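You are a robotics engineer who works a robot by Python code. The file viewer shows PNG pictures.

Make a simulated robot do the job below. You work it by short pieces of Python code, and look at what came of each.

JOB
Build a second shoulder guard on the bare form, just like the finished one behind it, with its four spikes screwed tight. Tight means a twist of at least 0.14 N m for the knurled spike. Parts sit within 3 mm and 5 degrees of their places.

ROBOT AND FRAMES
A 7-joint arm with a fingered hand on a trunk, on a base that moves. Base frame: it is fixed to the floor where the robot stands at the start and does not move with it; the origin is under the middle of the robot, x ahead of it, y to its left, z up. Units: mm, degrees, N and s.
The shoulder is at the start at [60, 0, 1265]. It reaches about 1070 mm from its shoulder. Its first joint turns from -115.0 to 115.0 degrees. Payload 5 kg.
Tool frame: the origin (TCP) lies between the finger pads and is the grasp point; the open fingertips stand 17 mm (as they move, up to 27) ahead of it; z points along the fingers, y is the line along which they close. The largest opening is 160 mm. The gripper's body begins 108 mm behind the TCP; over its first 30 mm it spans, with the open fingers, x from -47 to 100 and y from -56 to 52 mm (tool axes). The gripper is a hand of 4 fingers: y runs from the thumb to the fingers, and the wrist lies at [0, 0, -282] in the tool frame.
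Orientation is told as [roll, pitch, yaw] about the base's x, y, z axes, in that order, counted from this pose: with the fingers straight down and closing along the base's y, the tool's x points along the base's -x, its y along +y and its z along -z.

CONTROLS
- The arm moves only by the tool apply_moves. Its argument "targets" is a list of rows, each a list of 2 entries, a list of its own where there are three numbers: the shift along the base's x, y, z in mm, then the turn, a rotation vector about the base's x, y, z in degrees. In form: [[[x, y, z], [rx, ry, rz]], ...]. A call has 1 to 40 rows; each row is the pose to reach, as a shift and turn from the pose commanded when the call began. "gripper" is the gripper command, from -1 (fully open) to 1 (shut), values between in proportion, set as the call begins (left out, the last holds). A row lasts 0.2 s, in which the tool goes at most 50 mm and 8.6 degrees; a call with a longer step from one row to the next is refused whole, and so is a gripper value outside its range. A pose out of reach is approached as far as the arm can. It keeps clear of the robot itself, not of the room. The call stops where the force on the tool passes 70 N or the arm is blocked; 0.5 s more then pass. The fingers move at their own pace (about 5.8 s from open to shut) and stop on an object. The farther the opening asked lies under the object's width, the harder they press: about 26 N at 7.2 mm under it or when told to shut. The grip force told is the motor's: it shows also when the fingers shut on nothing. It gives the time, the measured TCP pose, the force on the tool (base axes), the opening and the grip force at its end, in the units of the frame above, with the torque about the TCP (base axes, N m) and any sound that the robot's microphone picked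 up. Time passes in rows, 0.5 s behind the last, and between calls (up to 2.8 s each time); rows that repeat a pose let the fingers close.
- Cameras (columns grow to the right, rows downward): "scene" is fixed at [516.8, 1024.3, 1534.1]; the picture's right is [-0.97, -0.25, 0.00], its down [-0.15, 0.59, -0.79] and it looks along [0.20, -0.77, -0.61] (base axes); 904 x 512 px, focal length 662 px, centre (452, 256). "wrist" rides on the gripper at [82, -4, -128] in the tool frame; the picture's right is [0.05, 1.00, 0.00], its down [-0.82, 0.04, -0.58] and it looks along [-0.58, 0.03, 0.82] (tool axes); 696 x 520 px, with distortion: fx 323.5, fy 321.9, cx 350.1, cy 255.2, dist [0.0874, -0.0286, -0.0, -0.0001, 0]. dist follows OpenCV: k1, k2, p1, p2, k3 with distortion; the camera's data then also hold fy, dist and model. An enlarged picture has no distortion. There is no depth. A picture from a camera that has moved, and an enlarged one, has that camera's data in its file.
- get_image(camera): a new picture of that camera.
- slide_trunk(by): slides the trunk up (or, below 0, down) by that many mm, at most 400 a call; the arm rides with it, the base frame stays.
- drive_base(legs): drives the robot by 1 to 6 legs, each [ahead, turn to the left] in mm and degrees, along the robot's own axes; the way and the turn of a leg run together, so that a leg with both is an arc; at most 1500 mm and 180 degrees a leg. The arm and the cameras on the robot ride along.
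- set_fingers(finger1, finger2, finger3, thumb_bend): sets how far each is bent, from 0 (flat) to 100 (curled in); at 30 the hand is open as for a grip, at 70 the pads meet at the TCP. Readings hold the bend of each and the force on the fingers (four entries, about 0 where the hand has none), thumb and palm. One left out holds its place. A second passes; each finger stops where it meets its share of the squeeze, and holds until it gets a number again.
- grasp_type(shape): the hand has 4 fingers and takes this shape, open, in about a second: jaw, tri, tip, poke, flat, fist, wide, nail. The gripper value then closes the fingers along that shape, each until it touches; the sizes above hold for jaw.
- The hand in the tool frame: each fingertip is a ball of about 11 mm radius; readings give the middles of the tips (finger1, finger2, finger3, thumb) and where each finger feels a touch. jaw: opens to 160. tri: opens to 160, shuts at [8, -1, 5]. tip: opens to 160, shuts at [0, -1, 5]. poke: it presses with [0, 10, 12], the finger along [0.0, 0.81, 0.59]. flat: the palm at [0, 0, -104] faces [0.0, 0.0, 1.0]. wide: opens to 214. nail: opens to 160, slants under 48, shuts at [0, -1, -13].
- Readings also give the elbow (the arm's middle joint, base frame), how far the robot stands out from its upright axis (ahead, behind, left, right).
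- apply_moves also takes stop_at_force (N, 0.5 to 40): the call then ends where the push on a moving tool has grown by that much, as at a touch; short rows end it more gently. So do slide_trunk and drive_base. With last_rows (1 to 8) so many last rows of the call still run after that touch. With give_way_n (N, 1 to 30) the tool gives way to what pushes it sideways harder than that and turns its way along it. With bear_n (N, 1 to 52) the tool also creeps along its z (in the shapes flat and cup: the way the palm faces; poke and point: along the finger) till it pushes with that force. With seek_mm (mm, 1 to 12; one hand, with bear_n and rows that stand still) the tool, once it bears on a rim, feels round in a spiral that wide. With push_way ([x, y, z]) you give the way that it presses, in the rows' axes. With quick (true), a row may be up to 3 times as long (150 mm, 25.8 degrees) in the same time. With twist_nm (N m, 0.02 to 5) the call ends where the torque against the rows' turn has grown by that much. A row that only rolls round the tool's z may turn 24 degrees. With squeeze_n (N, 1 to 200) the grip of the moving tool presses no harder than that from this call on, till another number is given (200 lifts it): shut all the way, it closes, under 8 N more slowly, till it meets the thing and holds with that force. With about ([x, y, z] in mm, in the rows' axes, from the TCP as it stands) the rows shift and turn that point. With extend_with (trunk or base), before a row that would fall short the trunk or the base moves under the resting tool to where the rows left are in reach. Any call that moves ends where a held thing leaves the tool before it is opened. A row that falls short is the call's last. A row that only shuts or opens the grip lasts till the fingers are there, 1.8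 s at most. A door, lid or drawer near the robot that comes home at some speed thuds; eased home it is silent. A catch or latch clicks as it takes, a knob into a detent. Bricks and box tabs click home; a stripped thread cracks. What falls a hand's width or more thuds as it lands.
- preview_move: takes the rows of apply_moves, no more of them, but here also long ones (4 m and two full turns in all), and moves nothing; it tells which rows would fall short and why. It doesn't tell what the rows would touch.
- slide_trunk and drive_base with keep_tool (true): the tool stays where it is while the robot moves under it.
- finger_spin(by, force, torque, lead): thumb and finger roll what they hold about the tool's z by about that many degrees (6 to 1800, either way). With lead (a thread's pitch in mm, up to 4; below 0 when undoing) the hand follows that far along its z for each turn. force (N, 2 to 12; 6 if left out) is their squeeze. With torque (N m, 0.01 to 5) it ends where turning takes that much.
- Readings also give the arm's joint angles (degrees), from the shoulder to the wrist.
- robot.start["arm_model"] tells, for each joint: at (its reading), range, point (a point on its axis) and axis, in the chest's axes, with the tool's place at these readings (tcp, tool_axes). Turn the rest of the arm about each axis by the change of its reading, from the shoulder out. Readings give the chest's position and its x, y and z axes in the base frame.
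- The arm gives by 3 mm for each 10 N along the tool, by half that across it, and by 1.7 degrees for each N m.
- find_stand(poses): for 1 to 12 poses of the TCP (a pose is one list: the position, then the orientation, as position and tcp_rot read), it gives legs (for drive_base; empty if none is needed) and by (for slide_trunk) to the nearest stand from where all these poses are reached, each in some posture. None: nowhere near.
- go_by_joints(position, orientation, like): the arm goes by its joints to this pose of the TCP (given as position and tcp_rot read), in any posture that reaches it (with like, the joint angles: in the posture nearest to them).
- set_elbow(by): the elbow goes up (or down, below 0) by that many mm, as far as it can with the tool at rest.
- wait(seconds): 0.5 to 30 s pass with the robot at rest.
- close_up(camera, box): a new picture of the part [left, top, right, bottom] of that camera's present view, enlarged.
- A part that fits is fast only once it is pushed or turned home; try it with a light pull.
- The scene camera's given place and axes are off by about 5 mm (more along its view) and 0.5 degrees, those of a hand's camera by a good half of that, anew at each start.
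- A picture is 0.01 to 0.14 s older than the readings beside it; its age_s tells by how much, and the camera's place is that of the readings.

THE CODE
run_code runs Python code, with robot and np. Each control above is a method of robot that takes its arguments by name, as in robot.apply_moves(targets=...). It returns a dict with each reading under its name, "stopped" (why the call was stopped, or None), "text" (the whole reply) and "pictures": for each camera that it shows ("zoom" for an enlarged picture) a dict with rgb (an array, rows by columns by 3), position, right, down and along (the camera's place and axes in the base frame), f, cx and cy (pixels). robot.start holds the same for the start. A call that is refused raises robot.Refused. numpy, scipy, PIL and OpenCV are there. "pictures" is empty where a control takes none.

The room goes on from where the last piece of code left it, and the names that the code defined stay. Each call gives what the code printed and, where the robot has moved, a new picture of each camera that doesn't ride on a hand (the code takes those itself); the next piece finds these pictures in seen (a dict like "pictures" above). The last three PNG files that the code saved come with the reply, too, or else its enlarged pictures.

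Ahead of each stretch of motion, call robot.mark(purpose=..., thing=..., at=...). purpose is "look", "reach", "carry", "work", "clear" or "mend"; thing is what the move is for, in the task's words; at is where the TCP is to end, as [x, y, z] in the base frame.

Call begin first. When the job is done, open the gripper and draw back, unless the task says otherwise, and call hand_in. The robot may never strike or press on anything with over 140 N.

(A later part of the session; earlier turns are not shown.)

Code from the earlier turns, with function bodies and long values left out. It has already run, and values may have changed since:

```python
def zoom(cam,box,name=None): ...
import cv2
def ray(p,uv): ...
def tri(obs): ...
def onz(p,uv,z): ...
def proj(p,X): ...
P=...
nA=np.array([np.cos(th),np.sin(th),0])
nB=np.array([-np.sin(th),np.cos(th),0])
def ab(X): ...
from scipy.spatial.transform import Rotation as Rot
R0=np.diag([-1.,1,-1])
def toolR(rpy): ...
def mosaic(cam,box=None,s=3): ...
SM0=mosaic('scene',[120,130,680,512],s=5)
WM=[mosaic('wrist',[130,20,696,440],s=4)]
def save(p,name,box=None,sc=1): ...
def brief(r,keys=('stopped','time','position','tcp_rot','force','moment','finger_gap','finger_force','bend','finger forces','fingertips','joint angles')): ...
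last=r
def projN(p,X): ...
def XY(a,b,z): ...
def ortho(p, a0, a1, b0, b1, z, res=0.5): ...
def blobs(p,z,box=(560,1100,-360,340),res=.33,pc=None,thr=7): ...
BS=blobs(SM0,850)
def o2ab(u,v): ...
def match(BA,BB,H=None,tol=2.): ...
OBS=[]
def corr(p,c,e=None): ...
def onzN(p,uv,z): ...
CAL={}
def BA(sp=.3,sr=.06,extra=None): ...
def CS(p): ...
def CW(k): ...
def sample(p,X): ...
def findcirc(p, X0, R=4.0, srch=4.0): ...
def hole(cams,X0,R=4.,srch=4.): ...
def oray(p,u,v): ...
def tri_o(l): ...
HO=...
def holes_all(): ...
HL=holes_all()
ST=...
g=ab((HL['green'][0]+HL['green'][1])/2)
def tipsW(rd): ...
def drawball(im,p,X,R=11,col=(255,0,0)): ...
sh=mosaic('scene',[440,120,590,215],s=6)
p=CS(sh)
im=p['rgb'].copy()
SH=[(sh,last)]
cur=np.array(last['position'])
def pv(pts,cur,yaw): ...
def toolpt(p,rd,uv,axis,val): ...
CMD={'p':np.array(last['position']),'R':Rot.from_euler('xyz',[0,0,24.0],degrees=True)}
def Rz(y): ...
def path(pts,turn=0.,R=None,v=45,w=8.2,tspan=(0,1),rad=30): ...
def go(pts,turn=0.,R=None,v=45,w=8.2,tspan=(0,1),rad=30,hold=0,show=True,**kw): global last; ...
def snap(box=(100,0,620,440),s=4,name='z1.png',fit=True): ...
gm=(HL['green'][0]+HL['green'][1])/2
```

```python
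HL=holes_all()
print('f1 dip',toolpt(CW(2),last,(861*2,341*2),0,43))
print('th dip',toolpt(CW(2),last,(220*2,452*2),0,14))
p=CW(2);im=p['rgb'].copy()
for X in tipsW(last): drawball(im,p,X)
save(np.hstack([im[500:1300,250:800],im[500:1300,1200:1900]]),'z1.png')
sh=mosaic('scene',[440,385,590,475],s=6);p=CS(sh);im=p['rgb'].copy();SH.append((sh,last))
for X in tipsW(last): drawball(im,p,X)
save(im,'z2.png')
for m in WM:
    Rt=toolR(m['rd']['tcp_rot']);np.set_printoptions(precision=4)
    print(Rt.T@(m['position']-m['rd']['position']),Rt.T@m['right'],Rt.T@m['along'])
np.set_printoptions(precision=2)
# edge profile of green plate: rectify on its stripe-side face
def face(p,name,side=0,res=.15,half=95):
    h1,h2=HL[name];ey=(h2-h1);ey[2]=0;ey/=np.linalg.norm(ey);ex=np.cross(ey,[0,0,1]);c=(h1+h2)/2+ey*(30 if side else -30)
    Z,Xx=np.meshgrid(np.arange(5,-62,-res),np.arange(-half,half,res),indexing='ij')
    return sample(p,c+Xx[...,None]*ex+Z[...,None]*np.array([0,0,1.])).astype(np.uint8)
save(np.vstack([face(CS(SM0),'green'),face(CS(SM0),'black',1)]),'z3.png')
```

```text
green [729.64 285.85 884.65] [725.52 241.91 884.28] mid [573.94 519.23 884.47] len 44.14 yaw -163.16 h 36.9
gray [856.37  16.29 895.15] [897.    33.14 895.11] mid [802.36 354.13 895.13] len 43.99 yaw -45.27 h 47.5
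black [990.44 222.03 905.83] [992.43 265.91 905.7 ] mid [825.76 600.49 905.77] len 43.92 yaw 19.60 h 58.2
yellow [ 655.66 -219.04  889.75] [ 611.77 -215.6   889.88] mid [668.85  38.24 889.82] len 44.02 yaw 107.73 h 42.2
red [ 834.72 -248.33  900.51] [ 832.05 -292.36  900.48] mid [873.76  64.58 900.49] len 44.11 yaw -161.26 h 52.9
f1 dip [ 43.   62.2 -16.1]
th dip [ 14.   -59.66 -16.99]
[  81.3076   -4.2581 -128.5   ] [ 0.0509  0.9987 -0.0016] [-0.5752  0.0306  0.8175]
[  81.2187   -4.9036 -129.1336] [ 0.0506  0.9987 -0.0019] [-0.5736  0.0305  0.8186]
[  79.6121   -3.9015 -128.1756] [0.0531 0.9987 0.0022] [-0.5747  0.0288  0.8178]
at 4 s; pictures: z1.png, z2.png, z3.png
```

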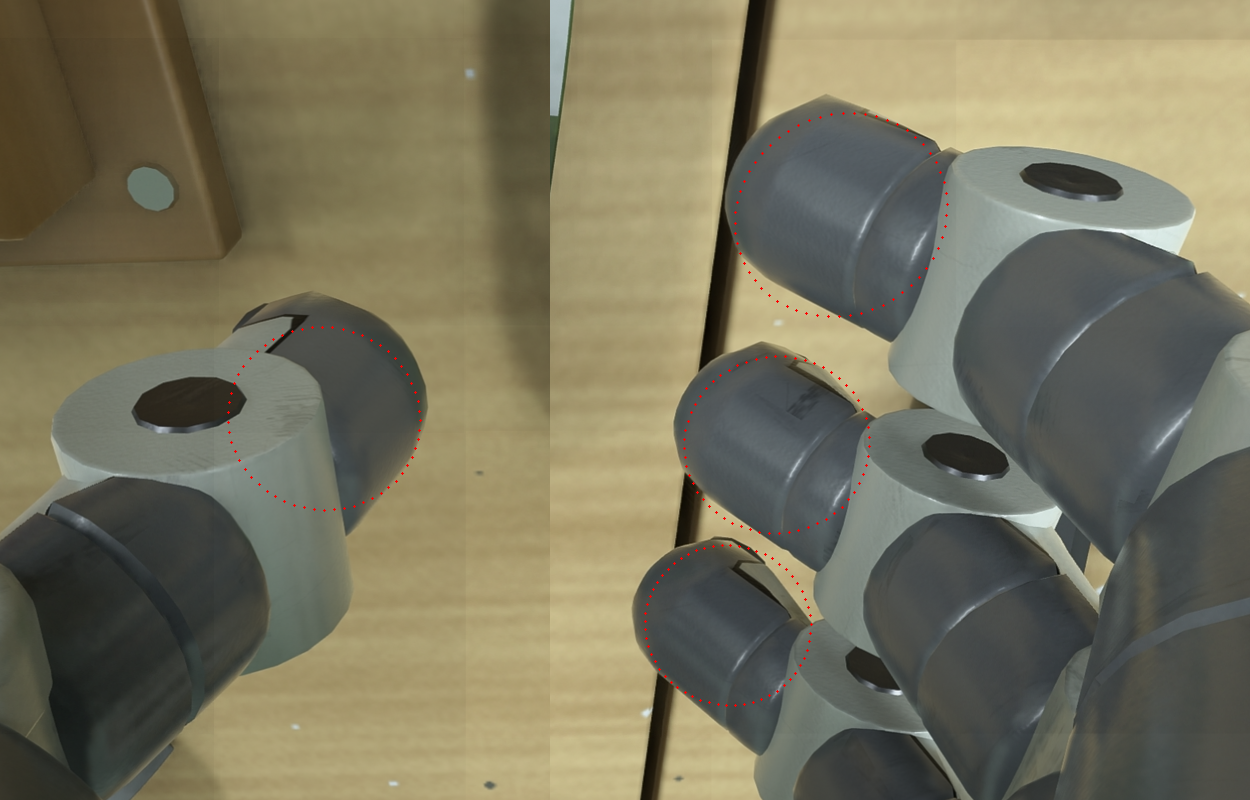

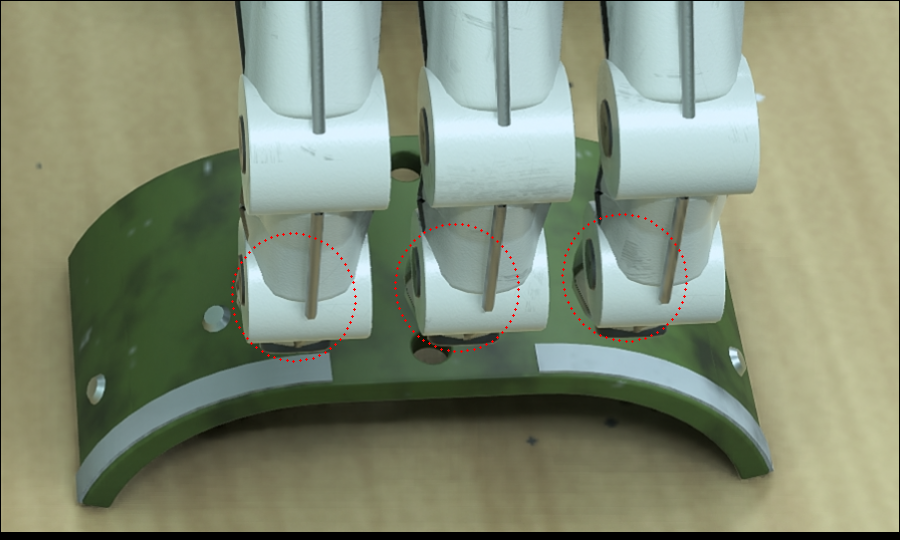

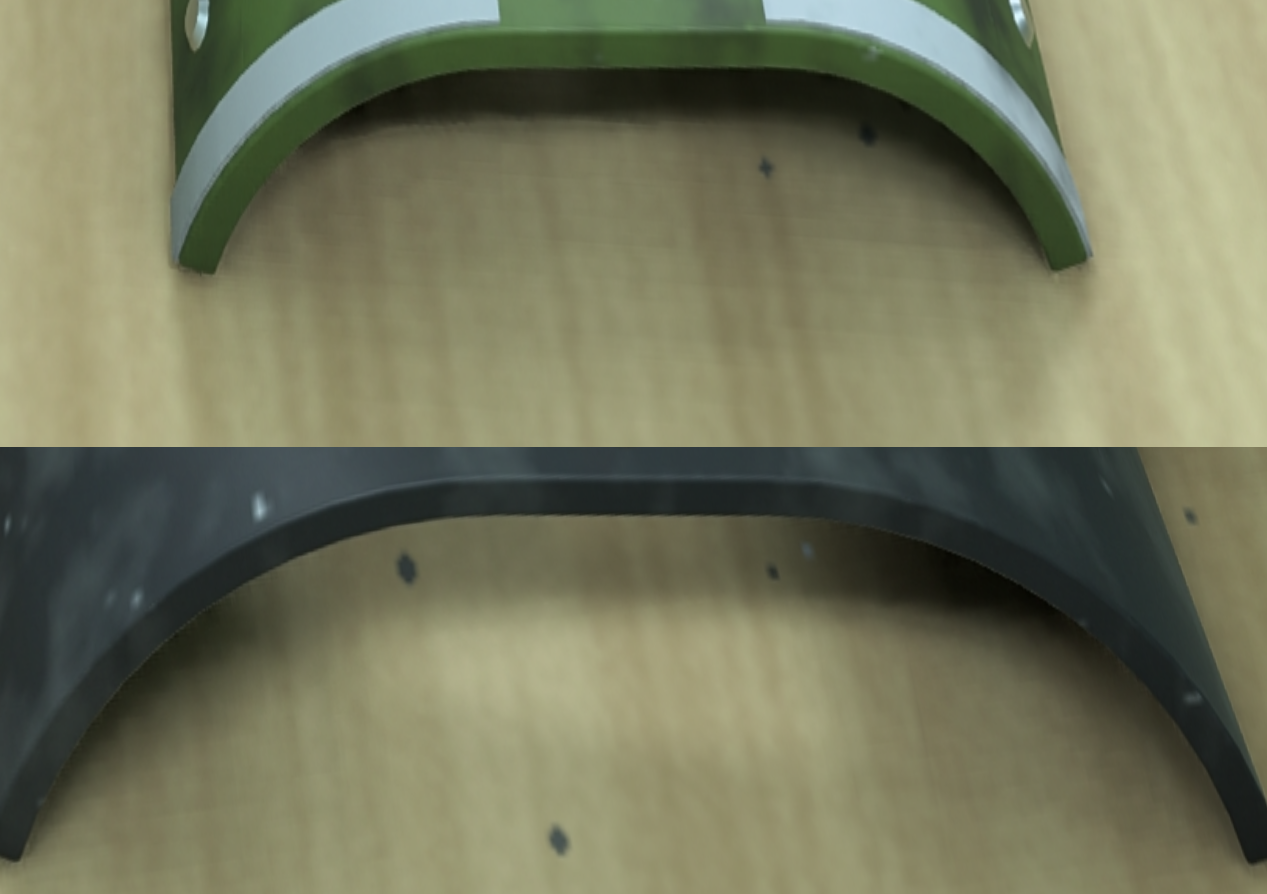

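```python
def ydir(yaw): return np.array([-np.sin(np.radians(yaw)),np.cos(np.radians(yaw)),0])
gm=(HL['green'][0]+HL['green'][1])/2
tg=gm+ydir(16.9)*1+np.array([.7,.3,0]);tg[2]=888.3
robot.mark(purpose='reach',thing='green plate',at=[float(x) for x in tg])
go([tg],R=Rz(16.9),v=25)
def still(n=1,**kw):
    global last
    last=robot.apply_moves(targets=[[[0,0,0],[0,0,0]]]*n,**kw);brief(last);return last
r=still(1,gripper=1,squeeze_n=12);print(r['text'])
m=mosaic('wrist',[180,40,560,400],s=4);save(m,'z1.png',sc=.6)
```

```text
4 rows; aim [574.35 520.48 888.3 ] [ 0.   0.  16.9]
stopped None; time 5.5; position [572.3, 520.1, 887.9]; tcp_rot [-0.1, -0.1, 16.7]; force [0.5, -0.1, 0.1]; moment [0.02, -0.01, 0.01]; finger_gap 80.3; finger_force 0.1; bend [50.0, 50.0, 50.0, 50.0]; finger forces [0.0, 0.0, 0.1, 0.1, 0.0, 0.1]; fingertips [[30.0, 50.9, 6.4], [-0.2, 51.1, 6.8], [-29.6, 51.4, 7.0], [0.4, -53.4, 3.4]]; joint angles [-38.4, 47.8, -6.0, 105.0, 1.3, 32.0, -64.9]; {"joints allow a turn about the tool's z of": [300.0, -150.0]}
stopped None; time 9.5; position [575.0, 519.8, 886.6]; tcp_rot [0.0, 0.0, 16.9]; force [-0.2, 0.1, 0.1]; moment [0.0, 0.0, 0.02]; finger_gap 0.0; finger_force 3.0; bend [72.0, 71.0, 72.0, 70.0]; finger forces [0.0, 0.0, 0.1, 0.0, 0.0, 0.1]; fingertips [[30.1, 4.4, 5.5], [0.1, 8.1, 6.4], [-29.9, 5.0, 5.9], [-0.2, -11.3, 4.2]]; joint angles [-38.2, 48.0, -5.9, 104.7, 1.2, 32.2, -65.2]; {'mean force': [0.12, 0.07, -0.11], "joints allow a turn about the tool's z of": [300.0, -150.0]}
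time: 9.5
position: [575.0, 519.8, 886.6]
tcp_rot: [0.0, 0.0, 16.9]
force: [-0.2, 0.1, 0.1]
mean force: [0.12, 0.07, -0.11]
moment: [0.0, 0.0, 0.02]
finger_gap: 0.0
finger_force: 3.0
shape: jaw
bend: [72.0, 71.0, 72.0, 70.0]
finger forces: [0.0, 0.0, 0.1, 0.0, 0.0, 0.1]
fingertips: [[30.1, 4.4, 5.5], [0.1, 8.1, 6.4], [-29.9, 5.0, 5.9], [-0.2, -11.3, 4.2]]
joint angles: [-38.2, 48.0, -5.9, 104.7, 1.2, 32.2, -65.2]
elbow: [439.1, 350.3, 1495.0]
joints allow a turn about the tool's z of: [300.0, -150.0]
trunk travel left (down, up): [-874.0, 116.0]
robot x, y, heading: [235.1, 49.8, 24.0]
stands out: [565.0, 302.0, 357.0, 345.0]
chest position: [234.2, 49.7, 1269.4]
chest axes: [[0.9139, 0.4059, -0.0002], [-0.4059, 0.9139, -0.0002], [0.0001, 0.0003, 1.0]]
at 10 s; pictures: scene, z1.png
```

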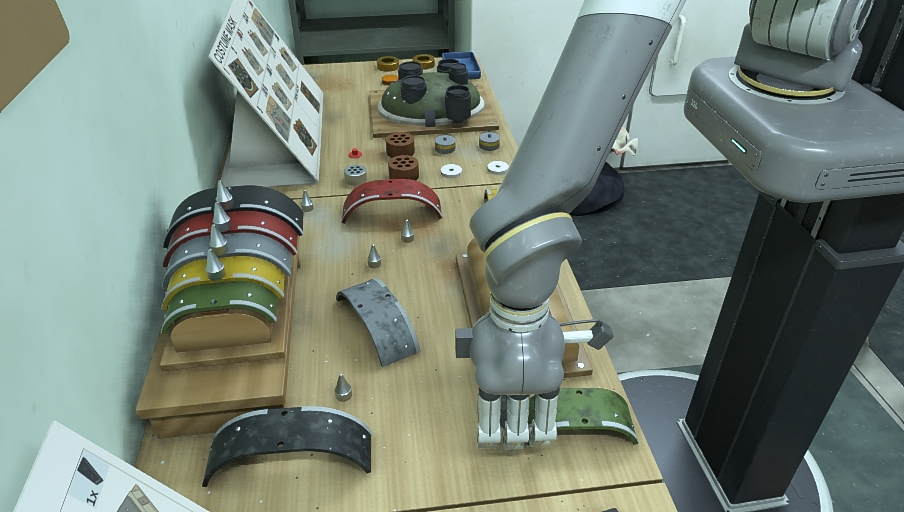

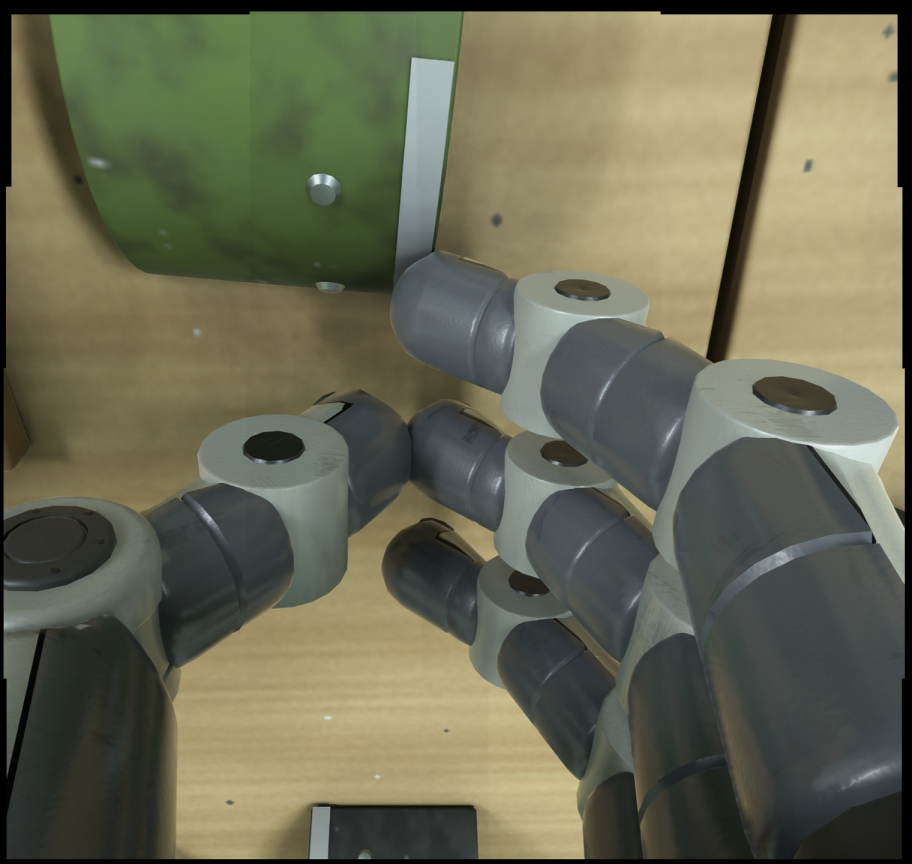

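```python
k=snap(box=(60,0,660,440))
sh=mosaic('scene',[460,360,660,480],s=6);p=CS(sh);im=p['rgb'].copy();SH.append((sh,last))
for X in tipsW(last): drawball(im,p,X)
save(im,'z2.png')
for m in WM:
    Rt=toolR(m['rd']['tcp_rot']);np.set_printoptions(precision=4)
    print(Rt.T@(m['position']-m['rd']['position']),Rt.T@m['right'],Rt.T@m['along'])
np.set_printoptions(precision=2)
mm_=mosaic('wrist',[250,130,470,330],s=6);p=corr(mm_,CAL['cw'],CAL['E'][k]);im=p['rgb'].copy()
for X in tipsW(last): drawball(im,p,X)
save(im,'z3.png')
```

```text
image 3 matches 4 shift (np.float64(0.0), np.float64(0.0))
scene [3.57 2.32 6.64 0.05 0.18 0.48] [1.37 2.57 2.29 0.01 0.07 0.05]
wrist [-1.12 -1.41 -4.29 -0.21 -0.42  0.15] [1.37 2.   2.68 0.04 0.06 0.08]
z 848.0229043339574 3.086634103784729
[[ 0.01 -0.01 -0.01 -0.06 -0.04 -0.01]
 [ 0.25 -0.26 -0.21 -0.03 -0.04  0.03]
 [-0.27  0.14  0.36  0.05  0.04 -0.  ]
 [ 0.03  0.13 -0.13  0.02  0.04 -0.03]]
rms 0.04126961963476049
[  81.3076   -4.2581 -128.5   ] [ 0.0509  0.9987 -0.0016] [-0.5752  0.0306  0.8175]
[  81.2187   -4.9036 -129.1336] [ 0.0506  0.9987 -0.0019] [-0.5736  0.0305  0.8186]
[  79.6121   -3.9015 -128.1756] [0.0531 0.9987 0.0022] [-0.5747  0.0288  0.8178]
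[  80.4626   -4.0858 -128.9   ] [0.0515 0.9987 0.0005] [-0.5765  0.0293  0.8166]
at 10 s; pictures: z1.png, z2.png, z3.png
```

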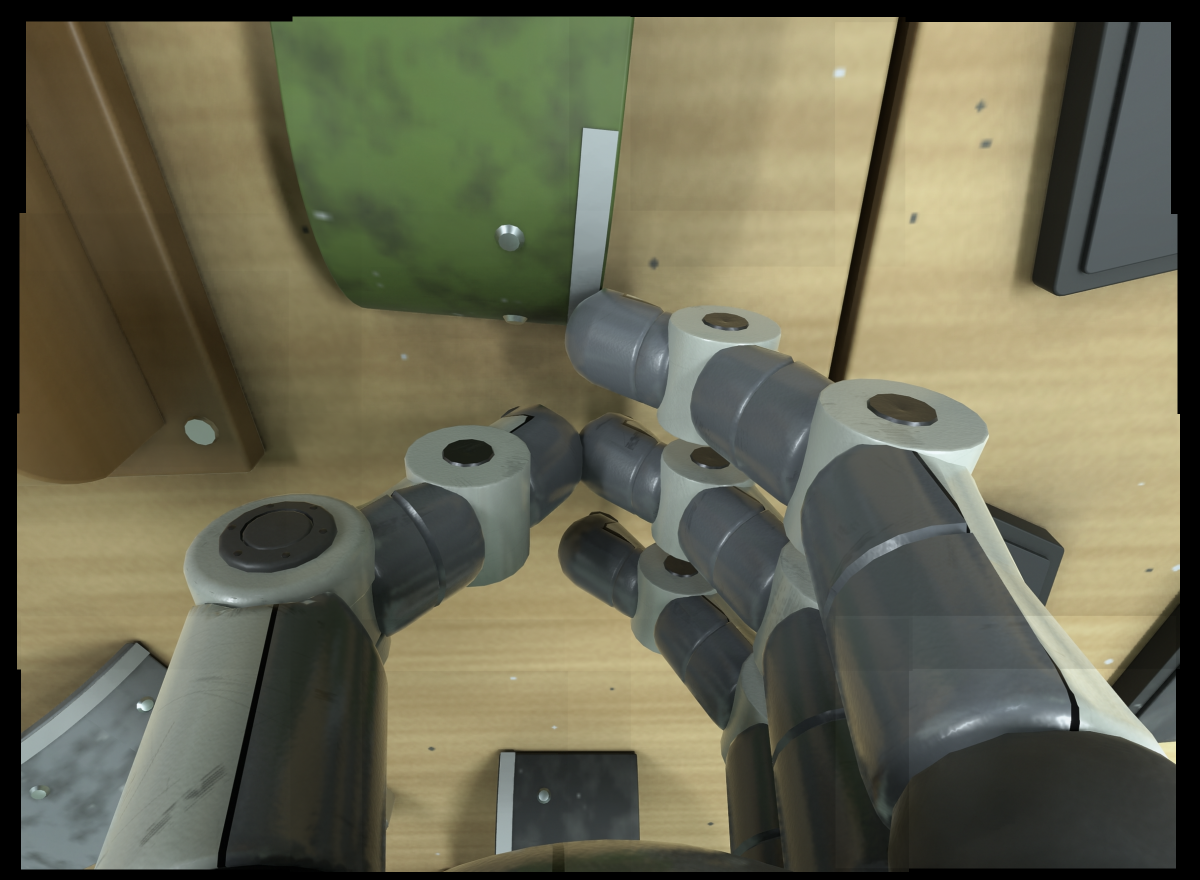

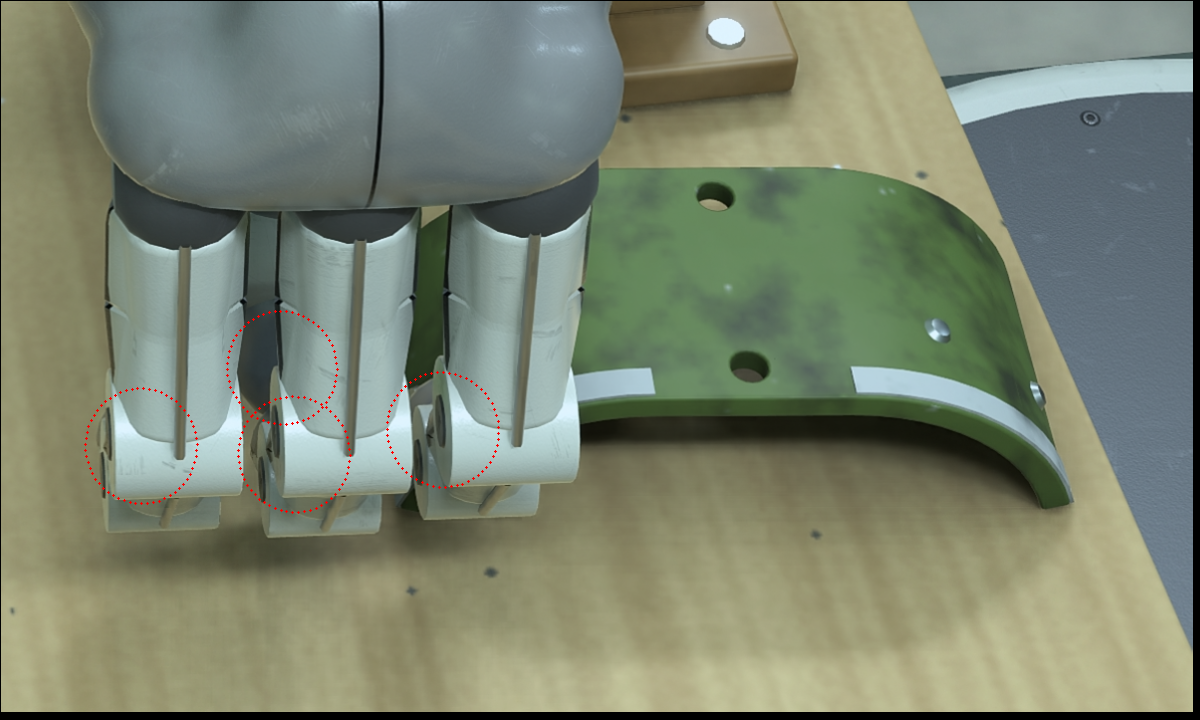

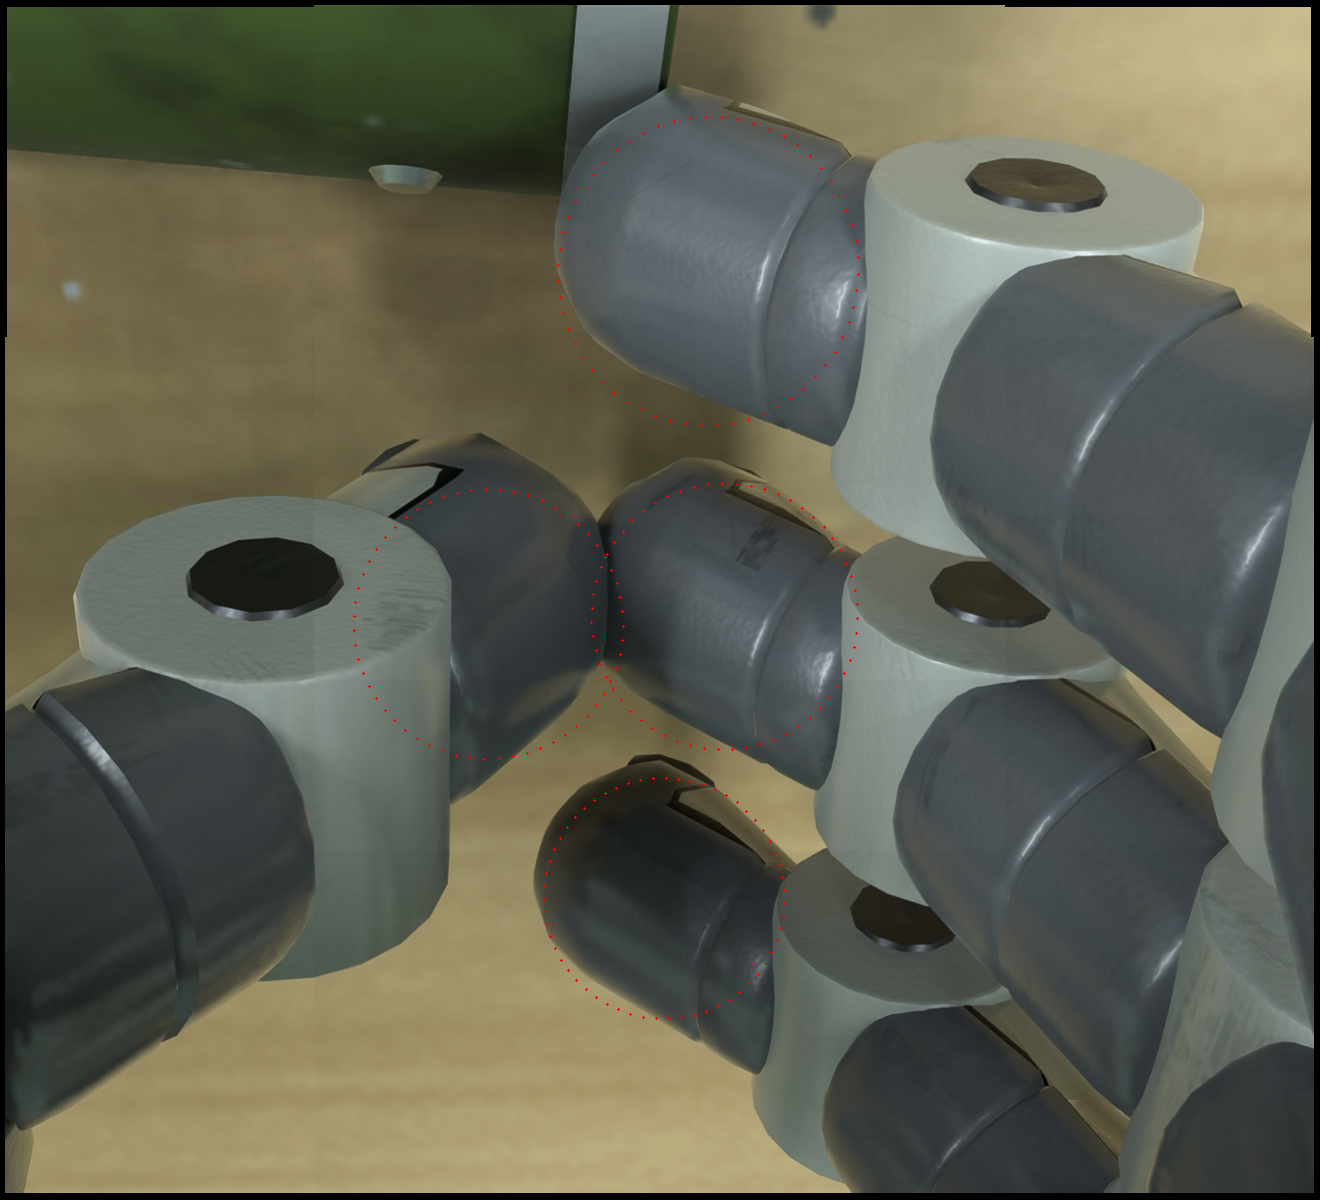

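```python
HT={'green':36.9,'yellow':42.2,'gray':47.5,'red':52.9,'black':58.2}
p=CS(sh);zt=CAL['z']+36.9
h1=findcirc(p,onzN(p,(749,367),zt),4,1.5)[0];h2=findcirc(p,onzN(p,(715,196),zt),4,1.5)[0]
d=h2-h1;gy=np.degrees(np.arctan2(-d[0],d[1]))+180;gm=(h1+h2)/2
print(ab(h1),ab(h2),gm,gy,np.linalg.norm(d),'in tool',toolR(last['tcp_rot']).T@(gm-last['position']))
def gval(gap): return float((160-gap)/81.4-1)
robot.mark(purpose='mend',thing='green plate',at=[float(gm[0]),float(gm[1]),888])
c=CMD['p']
go([[c[0],c[1],925],[gm[0],gm[1],925]],R=Rz(gy),gripper=gval(74),v=11,rad=15)
k=snap(box=(60,0,660,440))
```

```text
[635.86 267.71 884.92] [629.85 223.92 884.92] [493.06 466.71 884.92] 14.391630322377154 44.20539872241847 in tool [ 93.83 -26.98   1.68]
13 rows; aim [493.06 466.71 925.  ] [ 0.    0.   14.39]
stopped None; time 12.5; position [491.8, 466.6, 925.5]; tcp_rot [0.0, 0.0, 14.4]; force [-0.5, 0.3, 0.2]; moment [-0.02, 0.02, 0.0]; finger_gap 75.1; finger_force 0.0; bend [51.0, 51.0, 51.0, 51.0]; finger forces [0.1, 0.0, 0.0, 0.0, 0.1, 0.0]; fingertips [[30.0, 48.1, 6.5], [0.1, 48.3, 6.6], [-30.1, 48.0, 5.5], [0.1, -50.4, 4.1]]; joint angles [-44.9, 36.7, -7.1, 122.1, 5.0, 25.2, -58.2]; {"joints allow a turn about the tool's z of": [300.0, -170.0]}
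image 4 matches 14 shift (np.float64(0.0), np.float64(0.0))
scene [3.54 3.41 5.54 0.05 0.09 0.4 ] [1.33 2.55 2.26 0.01 0.06 0.05]
wrist [-0.63 -0.52 -3.09 -0.19 -0.35  0.06] [1.32 1.98 2.66 0.03 0.06 0.07]
z 847.2110283552889 3.068473847404313
[[-0.11 -0.07  0.06 -0.06 -0.06 -0.01]
 [ 0.22 -0.34 -0.14 -0.03 -0.05  0.03]
 [-0.7   0.16  0.32  0.06  0.04 -0.  ]
 [-0.26  0.14 -0.15  0.01  0.07 -0.02]
 [ 0.86  0.11 -0.07  0.   -0.   -0.01]]
rms 0.040116394557658454
at 13 s; pictures: scene, z1.png
```

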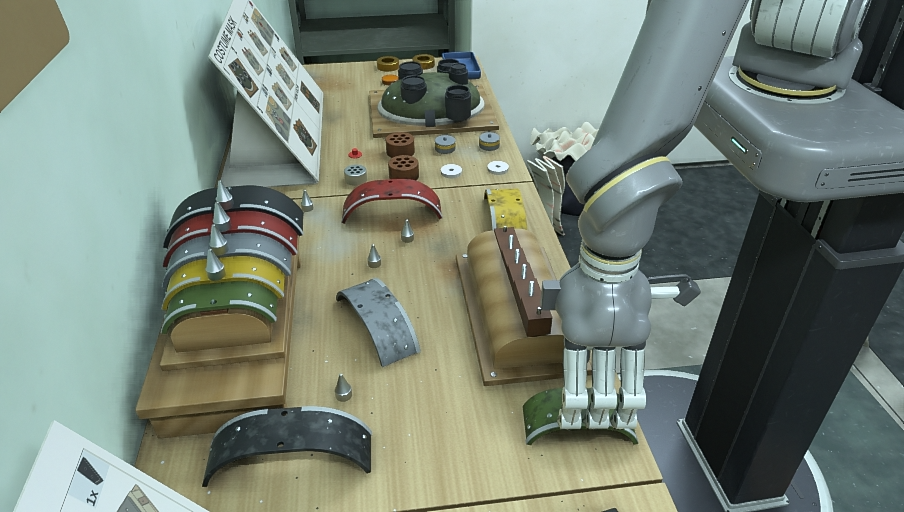

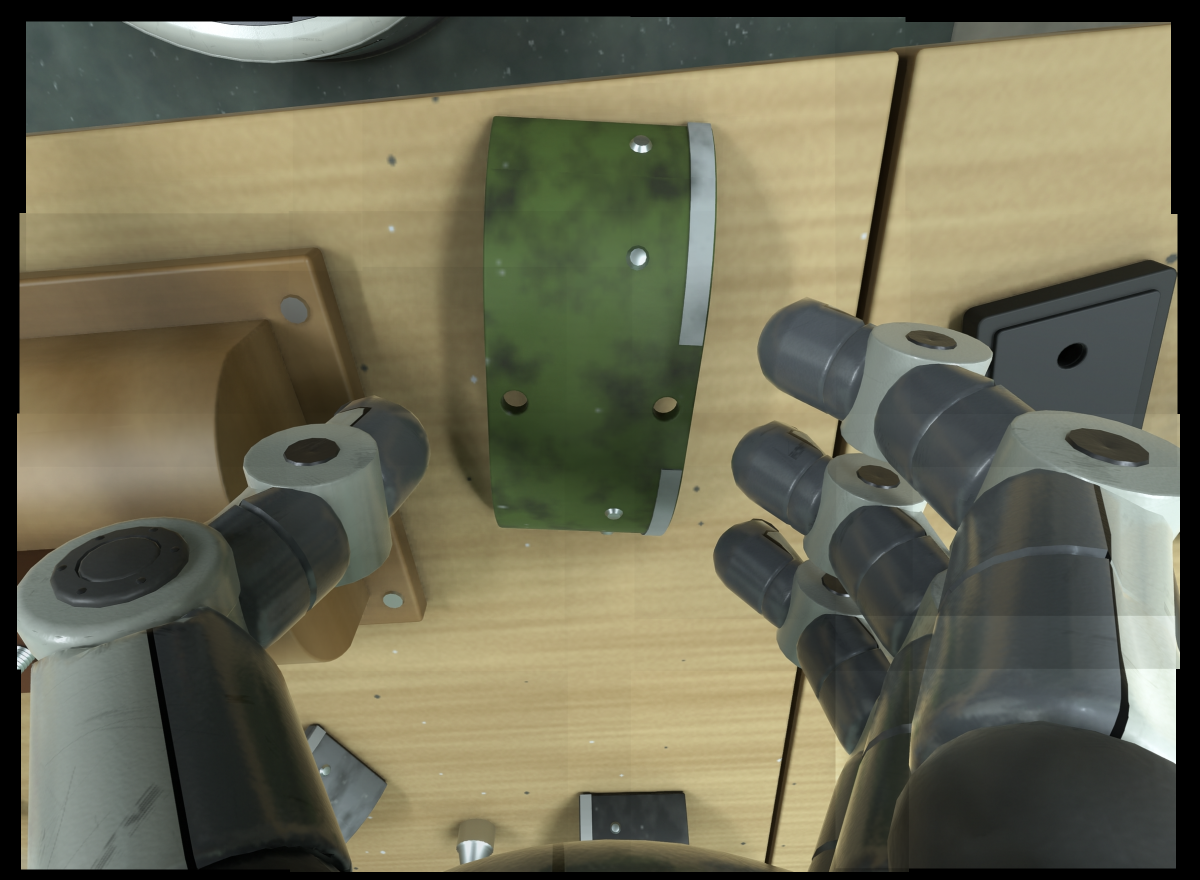

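```python
def camM(p):
    M=np.stack([p['right'],p['down'],p['along']],1);U,_,Vt=np.linalg.svd(M);return U@Vt
def mount():
    t=np.mean([toolR(m['rd']['tcp_rot']).T@(m['position']-m['rd']['position']) for m in WM],0)
    Q=Rot.from_matrix([toolR(m['rd']['tcp_rot']).T@camM(m) for m in WM]).mean().as_matrix()
    return t,Q
def tcp_from_cam(m,e=None):
    t,Q=mount();p=corr(m,np.zeros(6),e);Rt=camM(p)@Q.T
    return p['position']-Rt@t,Rot.from_matrix(Rt@R0).as_euler('xyz',degrees=True)
AM=robot.start['arm_model']
def fk(rd):
    pts=np.array(AM['point']+[AM['tcp']],float);ax=np.array(AM['axis'],float);T=np.array(AM['tool_axes'],float)
    for i in range(7):
        Q=Rot.from_rotvec(ax[i]*np.radians(rd['joint angles'][i]-AM['at'][i]))
        pts[i+1:]=Q.apply(pts[i+1:]-pts[i])+pts[i];T=Q.apply(T)
        if i<6: ax[i+1:]=Q.apply(ax[i+1:])
    return np.array(rd['chest position'])+pts[-1]@np.array(rd['chest axes'])
BA(sp=.6,sr=.08)
print(mount()[0])
for k,m in enumerate(WM): print(m['rd']['position'],m['rd']['tcp_rot'],*tcp_from_cam(m),*tcp_from_cam(m,CAL['E'][k]),fk(m['rd']))
gh=[hole([CS(sh),CW(4)],x,srch=3) for x in(h1,h2)];print(gh)
gm=(gh[0][0]+gh[1][0])/2;print(gm)
```

```text
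scene [3.19 3.64 4.8  0.05 0.05 0.37] [1.99 2.68 2.62 0.01 0.1  0.07]
wrist [-0.23  0.22 -2.7  -0.19 -0.32  0.02] [1.87 2.2  2.85 0.04 0.08 0.1 ]
z 847.2672481673305 3.1392615085553897
[[-0.05  0.01  0.06 -0.06 -0.06 -0.01]
 [ 0.39 -0.5  -0.09 -0.02 -0.05  0.04]
 [-0.78  0.19  0.38  0.05  0.05 -0.  ]
 [-0.39  0.19 -0.22  0.02  0.06 -0.03]
 [ 0.88  0.1  -0.07 -0.01  0.   -0.01]]
rms 0.037135503014088224
[  80.64   -4.45 -128.3 ]
[500.1, 150.4, 1189.3] [0.0, 0.0, 0.1] [ 499.39  150.68 1189.47] [0.07 0.02 0.05] [ 499.47  150.53 1189.62] [ 0.01 -0.04  0.03] [ 499.29  150.88 1184.51]
[629.6, 390.2, 1189.1] [-0.1, -0.1, 24.0] [ 628.96  389.52 1189.76] [-0.01  0.03 23.92] [ 629.45  389.02 1189.71] [-0.06 -0.01 23.96] [ 629.83  388.54 1184.67]
[575.4, 520.7, 949.0] [0.2, 0.1, 17.1] [576.18 521.29 948.8 ] [ 0.05  0.15 17.18] [575.3  521.6  949.14] [ 0.12  0.17 17.17] [574.71 520.44 943.92]
[575.0, 519.8, 886.6] [0.0, 0.0, 16.9] [575.26 520.13 887.3 ] [-0.04 -0.07 16.88] [574.75 520.32 887.01] [-0.01 -0.02 16.85] [574.75 519.74 882.69]
[491.8, 466.6, 925.5] [0.0, 0.0, 14.4] [492.22 466.2  924.17] [ 0.03 -0.12 14.47] [493.09 466.28 924.09] [ 0.03 -0.12 14.46] [493.59 466.24 919.84]
[(array([488.88, 489.56, 884.07]), [0.1, 0.1]), (array([499.95, 446.93, 884.23]), [0.0, 0.0])]
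[494.41 468.24 884.15]
at 13 s; pictures: none, as the robot has not moved
```

```python
go([[gm[0],gm[1]+.3,887.5]],v=20)
r=still(1,gripper=gval(58),squeeze_n=5);print(r['text'])
m=mosaic('wrist',[180,40,560,400],s=4);save(m,'z1.png',sc=.7)
```

```text
3 rows; aim [494.41 468.54 887.5 ] [ 0.    0.   14.39]
stopped None; time 13.5; position [494.2, 466.8, 886.2]; tcp_rot [-0.2, 0.1, 14.4]; force [0.1, 0.0, 0.2]; moment [-0.01, 0.01, 0.02]; finger_gap 75.1; finger_force 0.1; bend [51.0, 51.0, 51.0, 51.0]; finger forces [0.1, 0.1, 0.0, 0.1, 0.1, 0.0]; fingertips [[30.0, 48.1, 6.5], [0.1, 48.3, 6.6], [-30.1, 48.0, 5.5], [0.1, -50.4, 4.1]]; joint angles [-43.4, 42.1, -5.4, 120.4, 6.6, 20.8, -57.5]; {"joints allow a turn about the tool's z of": [300.0, -170.0]}
stopped None; time 14.6; position [494.1, 466.6, 886.4]; tcp_rot [-0.1, 0.0, 14.4]; force [0.2, -0.4, -0.2]; moment [0.02, 0.01, 0.01]; finger_gap 59.8; finger_force 0.0; bend [55.0, 55.0, 55.0, 55.0]; finger forces [0.0, 0.0, 0.1, 0.1, 0.0, 0.1]; fingertips [[30.3, 41.4, 6.6], [-0.2, 41.3, 5.7], [-30.3, 40.3, 6.7], [0.3, -41.7, 3.6]]; joint angles [-43.4, 42.1, -5.4, 120.5, 6.6, 20.8, -57.6]; {'mean force': [-0.12, -0.18, 0.05], "joints allow a turn about the tool's z of": [300.0, -170.0]}
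time: 14.6
position: [494.1, 466.6, 886.4]
tcp_rot: [-0.1, 0.0, 14.4]
force: [0.2, -0.4, -0.2]
mean force: [-0.12, -0.18, 0.05]
moment: [0.02, 0.01, 0.01]
finger_gap: 59.8
finger_force: 0.0
shape: jaw
bend: [55.0, 55.0, 55.0, 55.0]
finger forces: [0.0, 0.0, 0.1, 0.1, 0.0, 0.1]
fingertips: [[30.3, 41.4, 6.6], [-0.2, 41.3, 5.7], [-30.3, 40.3, 6.7], [0.3, -41.7, 3.6]]
joint angles: [-43.4, 42.1, -5.4, 120.5, 6.6, 20.8, -57.6]
elbow: [403.6, 338.1, 1520.7]
joints allow a turn about the tool's z of: [300.0, -170.0]
trunk travel left (down, up): [-874.0, 116.0]
robot x, y, heading: [235.1, 49.8, 24.0]
stands out: [469.0, 302.0, 366.0, 345.0]
chest position: [234.5, 49.9, 1270.2]
chest axes: [[0.9139, 0.4059, -0.0001], [-0.4059, 0.9139, -0.0002], [0.0, 0.0002, 1.0]]
at 15 s; pictures: scene, z1.png
```

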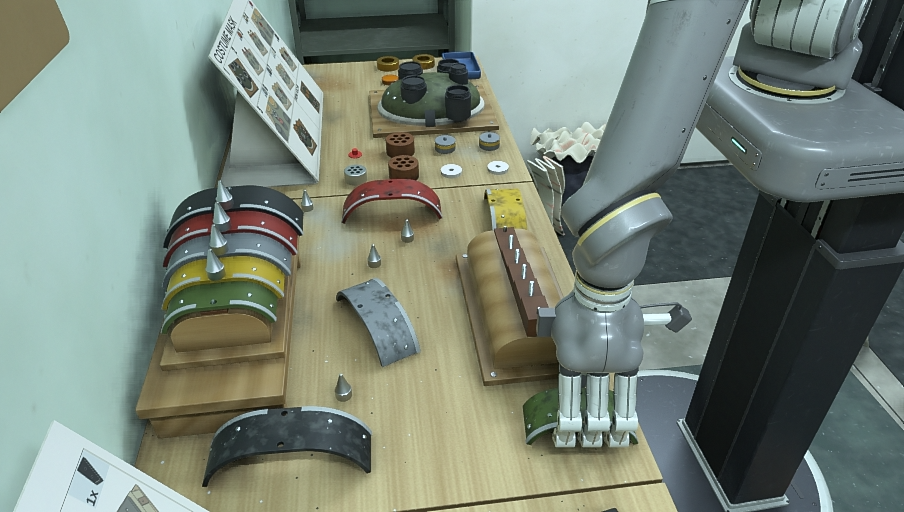

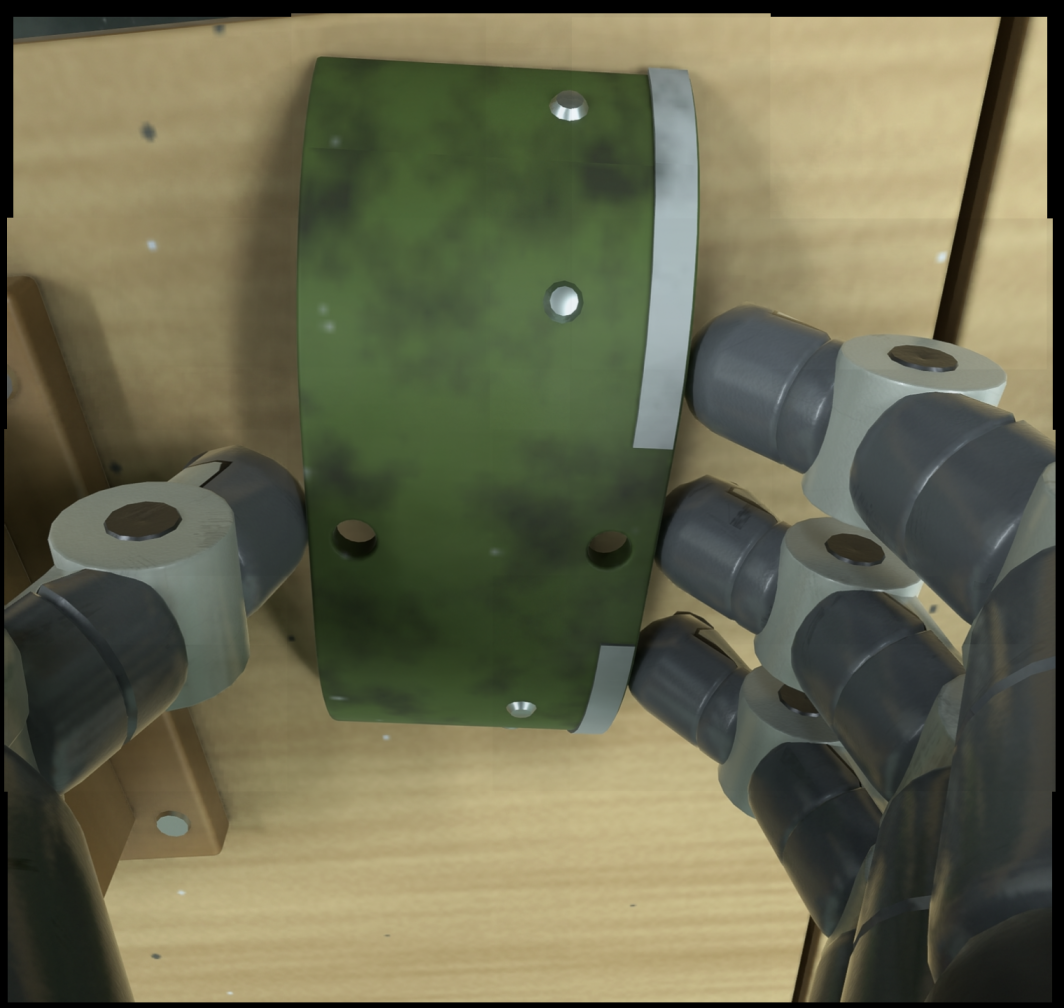

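```python
m_before=m
r=still(2,gripper=gval(54.5),squeeze_n=5);print(r['text'])
m=mosaic('wrist',[180,40,560,400],s=4);save(m,'z1.png',sc=.7)
```

```text
stopped None; time 15.5; position [494.1, 466.6, 886.5]; tcp_rot [-0.1, 0.0, 14.4]; force [-0.4, 0.7, -0.6]; moment [0.03, -0.01, 0.03]; finger_gap 56.3; finger_force 3.4; bend [55.0, 55.0, 55.0, 56.0]; finger forces [1.4, 1.4, 1.4, 0.0, 4.0, 0.1]; fingertips [[29.8, 39.4, 7.3], [0.5, 39.6, 7.6], [-30.5, 39.9, 5.6], [-0.5, -40.3, 4.2]]; joint angles [-43.4, 42.1, -5.4, 120.5, 6.6, 20.8, -57.6]; {'mean force': [0.12, -0.06, 0.08], 'touch': [[30.2, 31.3, 6.2], [0.7, 30.5, 5.9], [-29.4, 31.0, 5.9], [0.0, -29.3, 4.5]], "joints allow a turn about the tool's z of": [300.0, -170.0]}
time: 15.5
position: [494.1, 466.6, 886.5]
tcp_rot: [-0.1, 0.0, 14.4]
force: [-0.4, 0.7, -0.6]
mean force: [0.12, -0.06, 0.08]
moment: [0.03, -0.01, 0.03]
finger_gap: 56.3
finger_force: 3.4
shape: jaw
bend: [55.0, 55.0, 55.0, 56.0]
finger forces: [1.4, 1.4, 1.4, 0.0, 4.0, 0.1]
fingertips: [[29.8, 39.4, 7.3], [0.5, 39.6, 7.6], [-30.5, 39.9, 5.6], [-0.5, -40.3, 4.2]]
touch: [[30.2, 31.3, 6.2], [0.7, 30.5, 5.9], [-29.4, 31.0, 5.9], [0.0, -29.3, 4.5]]
joint angles: [-43.4, 42.1, -5.4, 120.5, 6.6, 20.8, -57.6]
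elbow: [403.6, 338.1, 1520.7]
joints allow a turn about the tool's z of: [300.0, -170.0]
trunk travel left (down, up): [-874.0, 116.0]
robot x, y, heading: [235.1, 49.8, 24.0]
stands out: [469.0, 302.0, 365.0, 345.0]
chest position: [234.5, 49.9, 1270.2]
chest axes: [[0.9139, 0.4059, 0.0], [-0.4059, 0.9139, -0.0002], [0.0, 0.0002, 1.0]]
at 16 s; pictures: scene, z1.png
```

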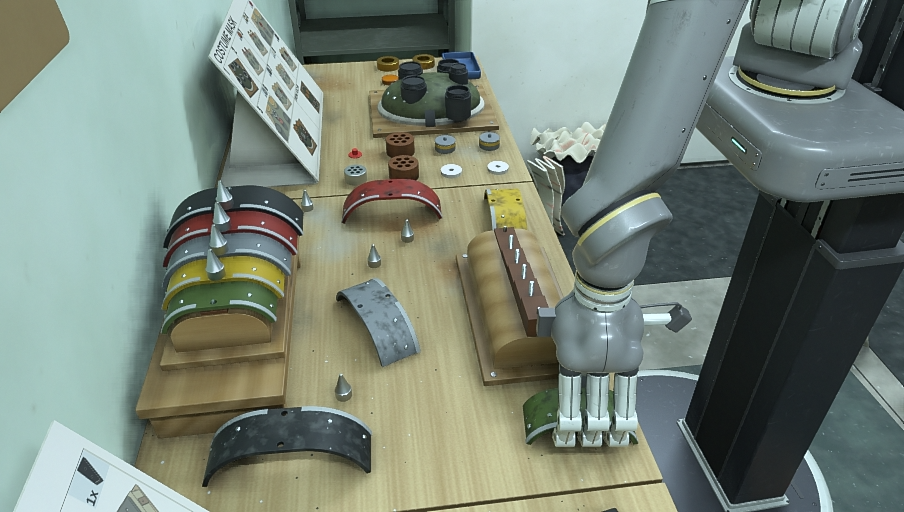

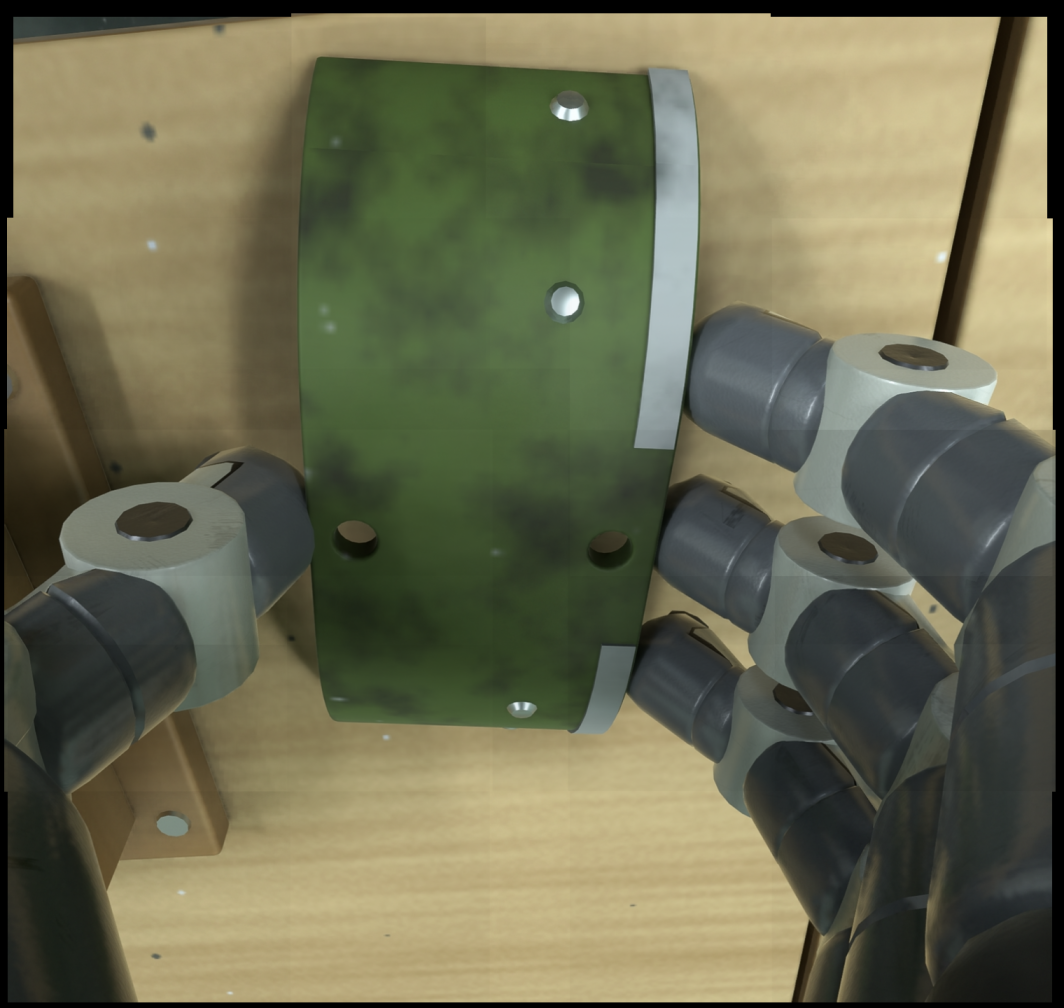

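```python
k=snap(box=(60,0,660,440),name=None,fit=False);BA(sp=.6,sr=.08)
def studs():
    return np.array([tri_o(l)[0] for l in ST])
SP=studs();print(SP);d=SP[4]-SP[1];FY=np.degrees(np.arctan2(-d[0],d[1]));print(FY)
pc=(SP[0]+SP[1])/2
robot.mark(purpose='carry',thing='green plate',at=[float(pc[0]),float(pc[1]),940])
c=CMD['p']
r=go([[c[0]+4,c[1]+1,c[2]+20]],v=8)
if r['finger forces'][4]>2.5 and r['finger_gap']>54:
    c=CMD['p']
    r=go([[c[0]+8,c[1],1030],[pc[0],pc[1],1030],[pc[0],pc[1],975]],turn=FY-180-gy,tspan=(.17,.85),v=35,rad=40)
    k=snap(box=(60,0,660,440),fit=False);BA(sp=.6,sr=.08)
```

```text
image 5 matches 9 shift (np.float64(0.0), np.float64(0.0))
scene [2.98 3.56 4.91 0.05 0.07 0.38] [1.95 2.67 2.6  0.01 0.09 0.07]
wrist [-0.37  0.17 -2.76 -0.19 -0.33  0.04] [1.85 2.19 2.84 0.04 0.08 0.1 ]
z 847.162131914656 3.1209526193746053
[[-0.01 -0.02  0.02 -0.06 -0.07 -0.01]
 [ 0.45 -0.52 -0.15 -0.02 -0.05  0.04]
 [-0.67  0.2   0.3   0.05  0.04  0.  ]
 [-0.28  0.2  -0.31  0.01  0.06 -0.03]
 [ 0.97  0.13 -0.16 -0.01  0.   -0.01]
 [-0.43  0.01  0.36  0.    0.01 -0.01]]
rms 0.03627190892152257
[[647.92 174.93 928.32]
 [631.3  215.98 941.83]
 [614.94 256.65 947.92]
 [598.5  297.44 954.09]
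 [582.08 338.37 960.5 ]
 [565.72 379.63 953.51]]
21.908145749179084
4 rows; aim [498.41 469.54 907.5 ] [ 0.    0.   14.39]
stopped None; time 16.7; position [497.3, 468.5, 906.8]; tcp_rot [-0.1, 0.0, 14.4]; force [0.7, -0.9, 1.3]; moment [0.06, -0.04, 0.01]; finger_gap 56.4; finger_force 0.8; bend [55.0, 55.0, 55.0, 56.0]; finger forces [0.7, 0.7, 0.6, 0.1, 1.9, 0.0]; fingertips [[29.8, 39.4, 7.3], [0.5, 39.6, 7.6], [-30.1, 40.6, 7.4], [0.0, -41.1, 4.7]]; joint angles [-43.5, 39.4, -6.1, 120.7, 5.2, 23.6, -58.0]; {'touch': [[30.1, 29.8, 7.1], [0.0, 31.0, 5.8], [-30.7, 30.3, 6.4], [-0.4, -29.3, 4.8]], "joints allow a turn about the tool's z of": [300.0, -170.0]}
at 17 s; pictures: scene, 250_zoom.png, 251_zoom.png, 252_zoom.png
```

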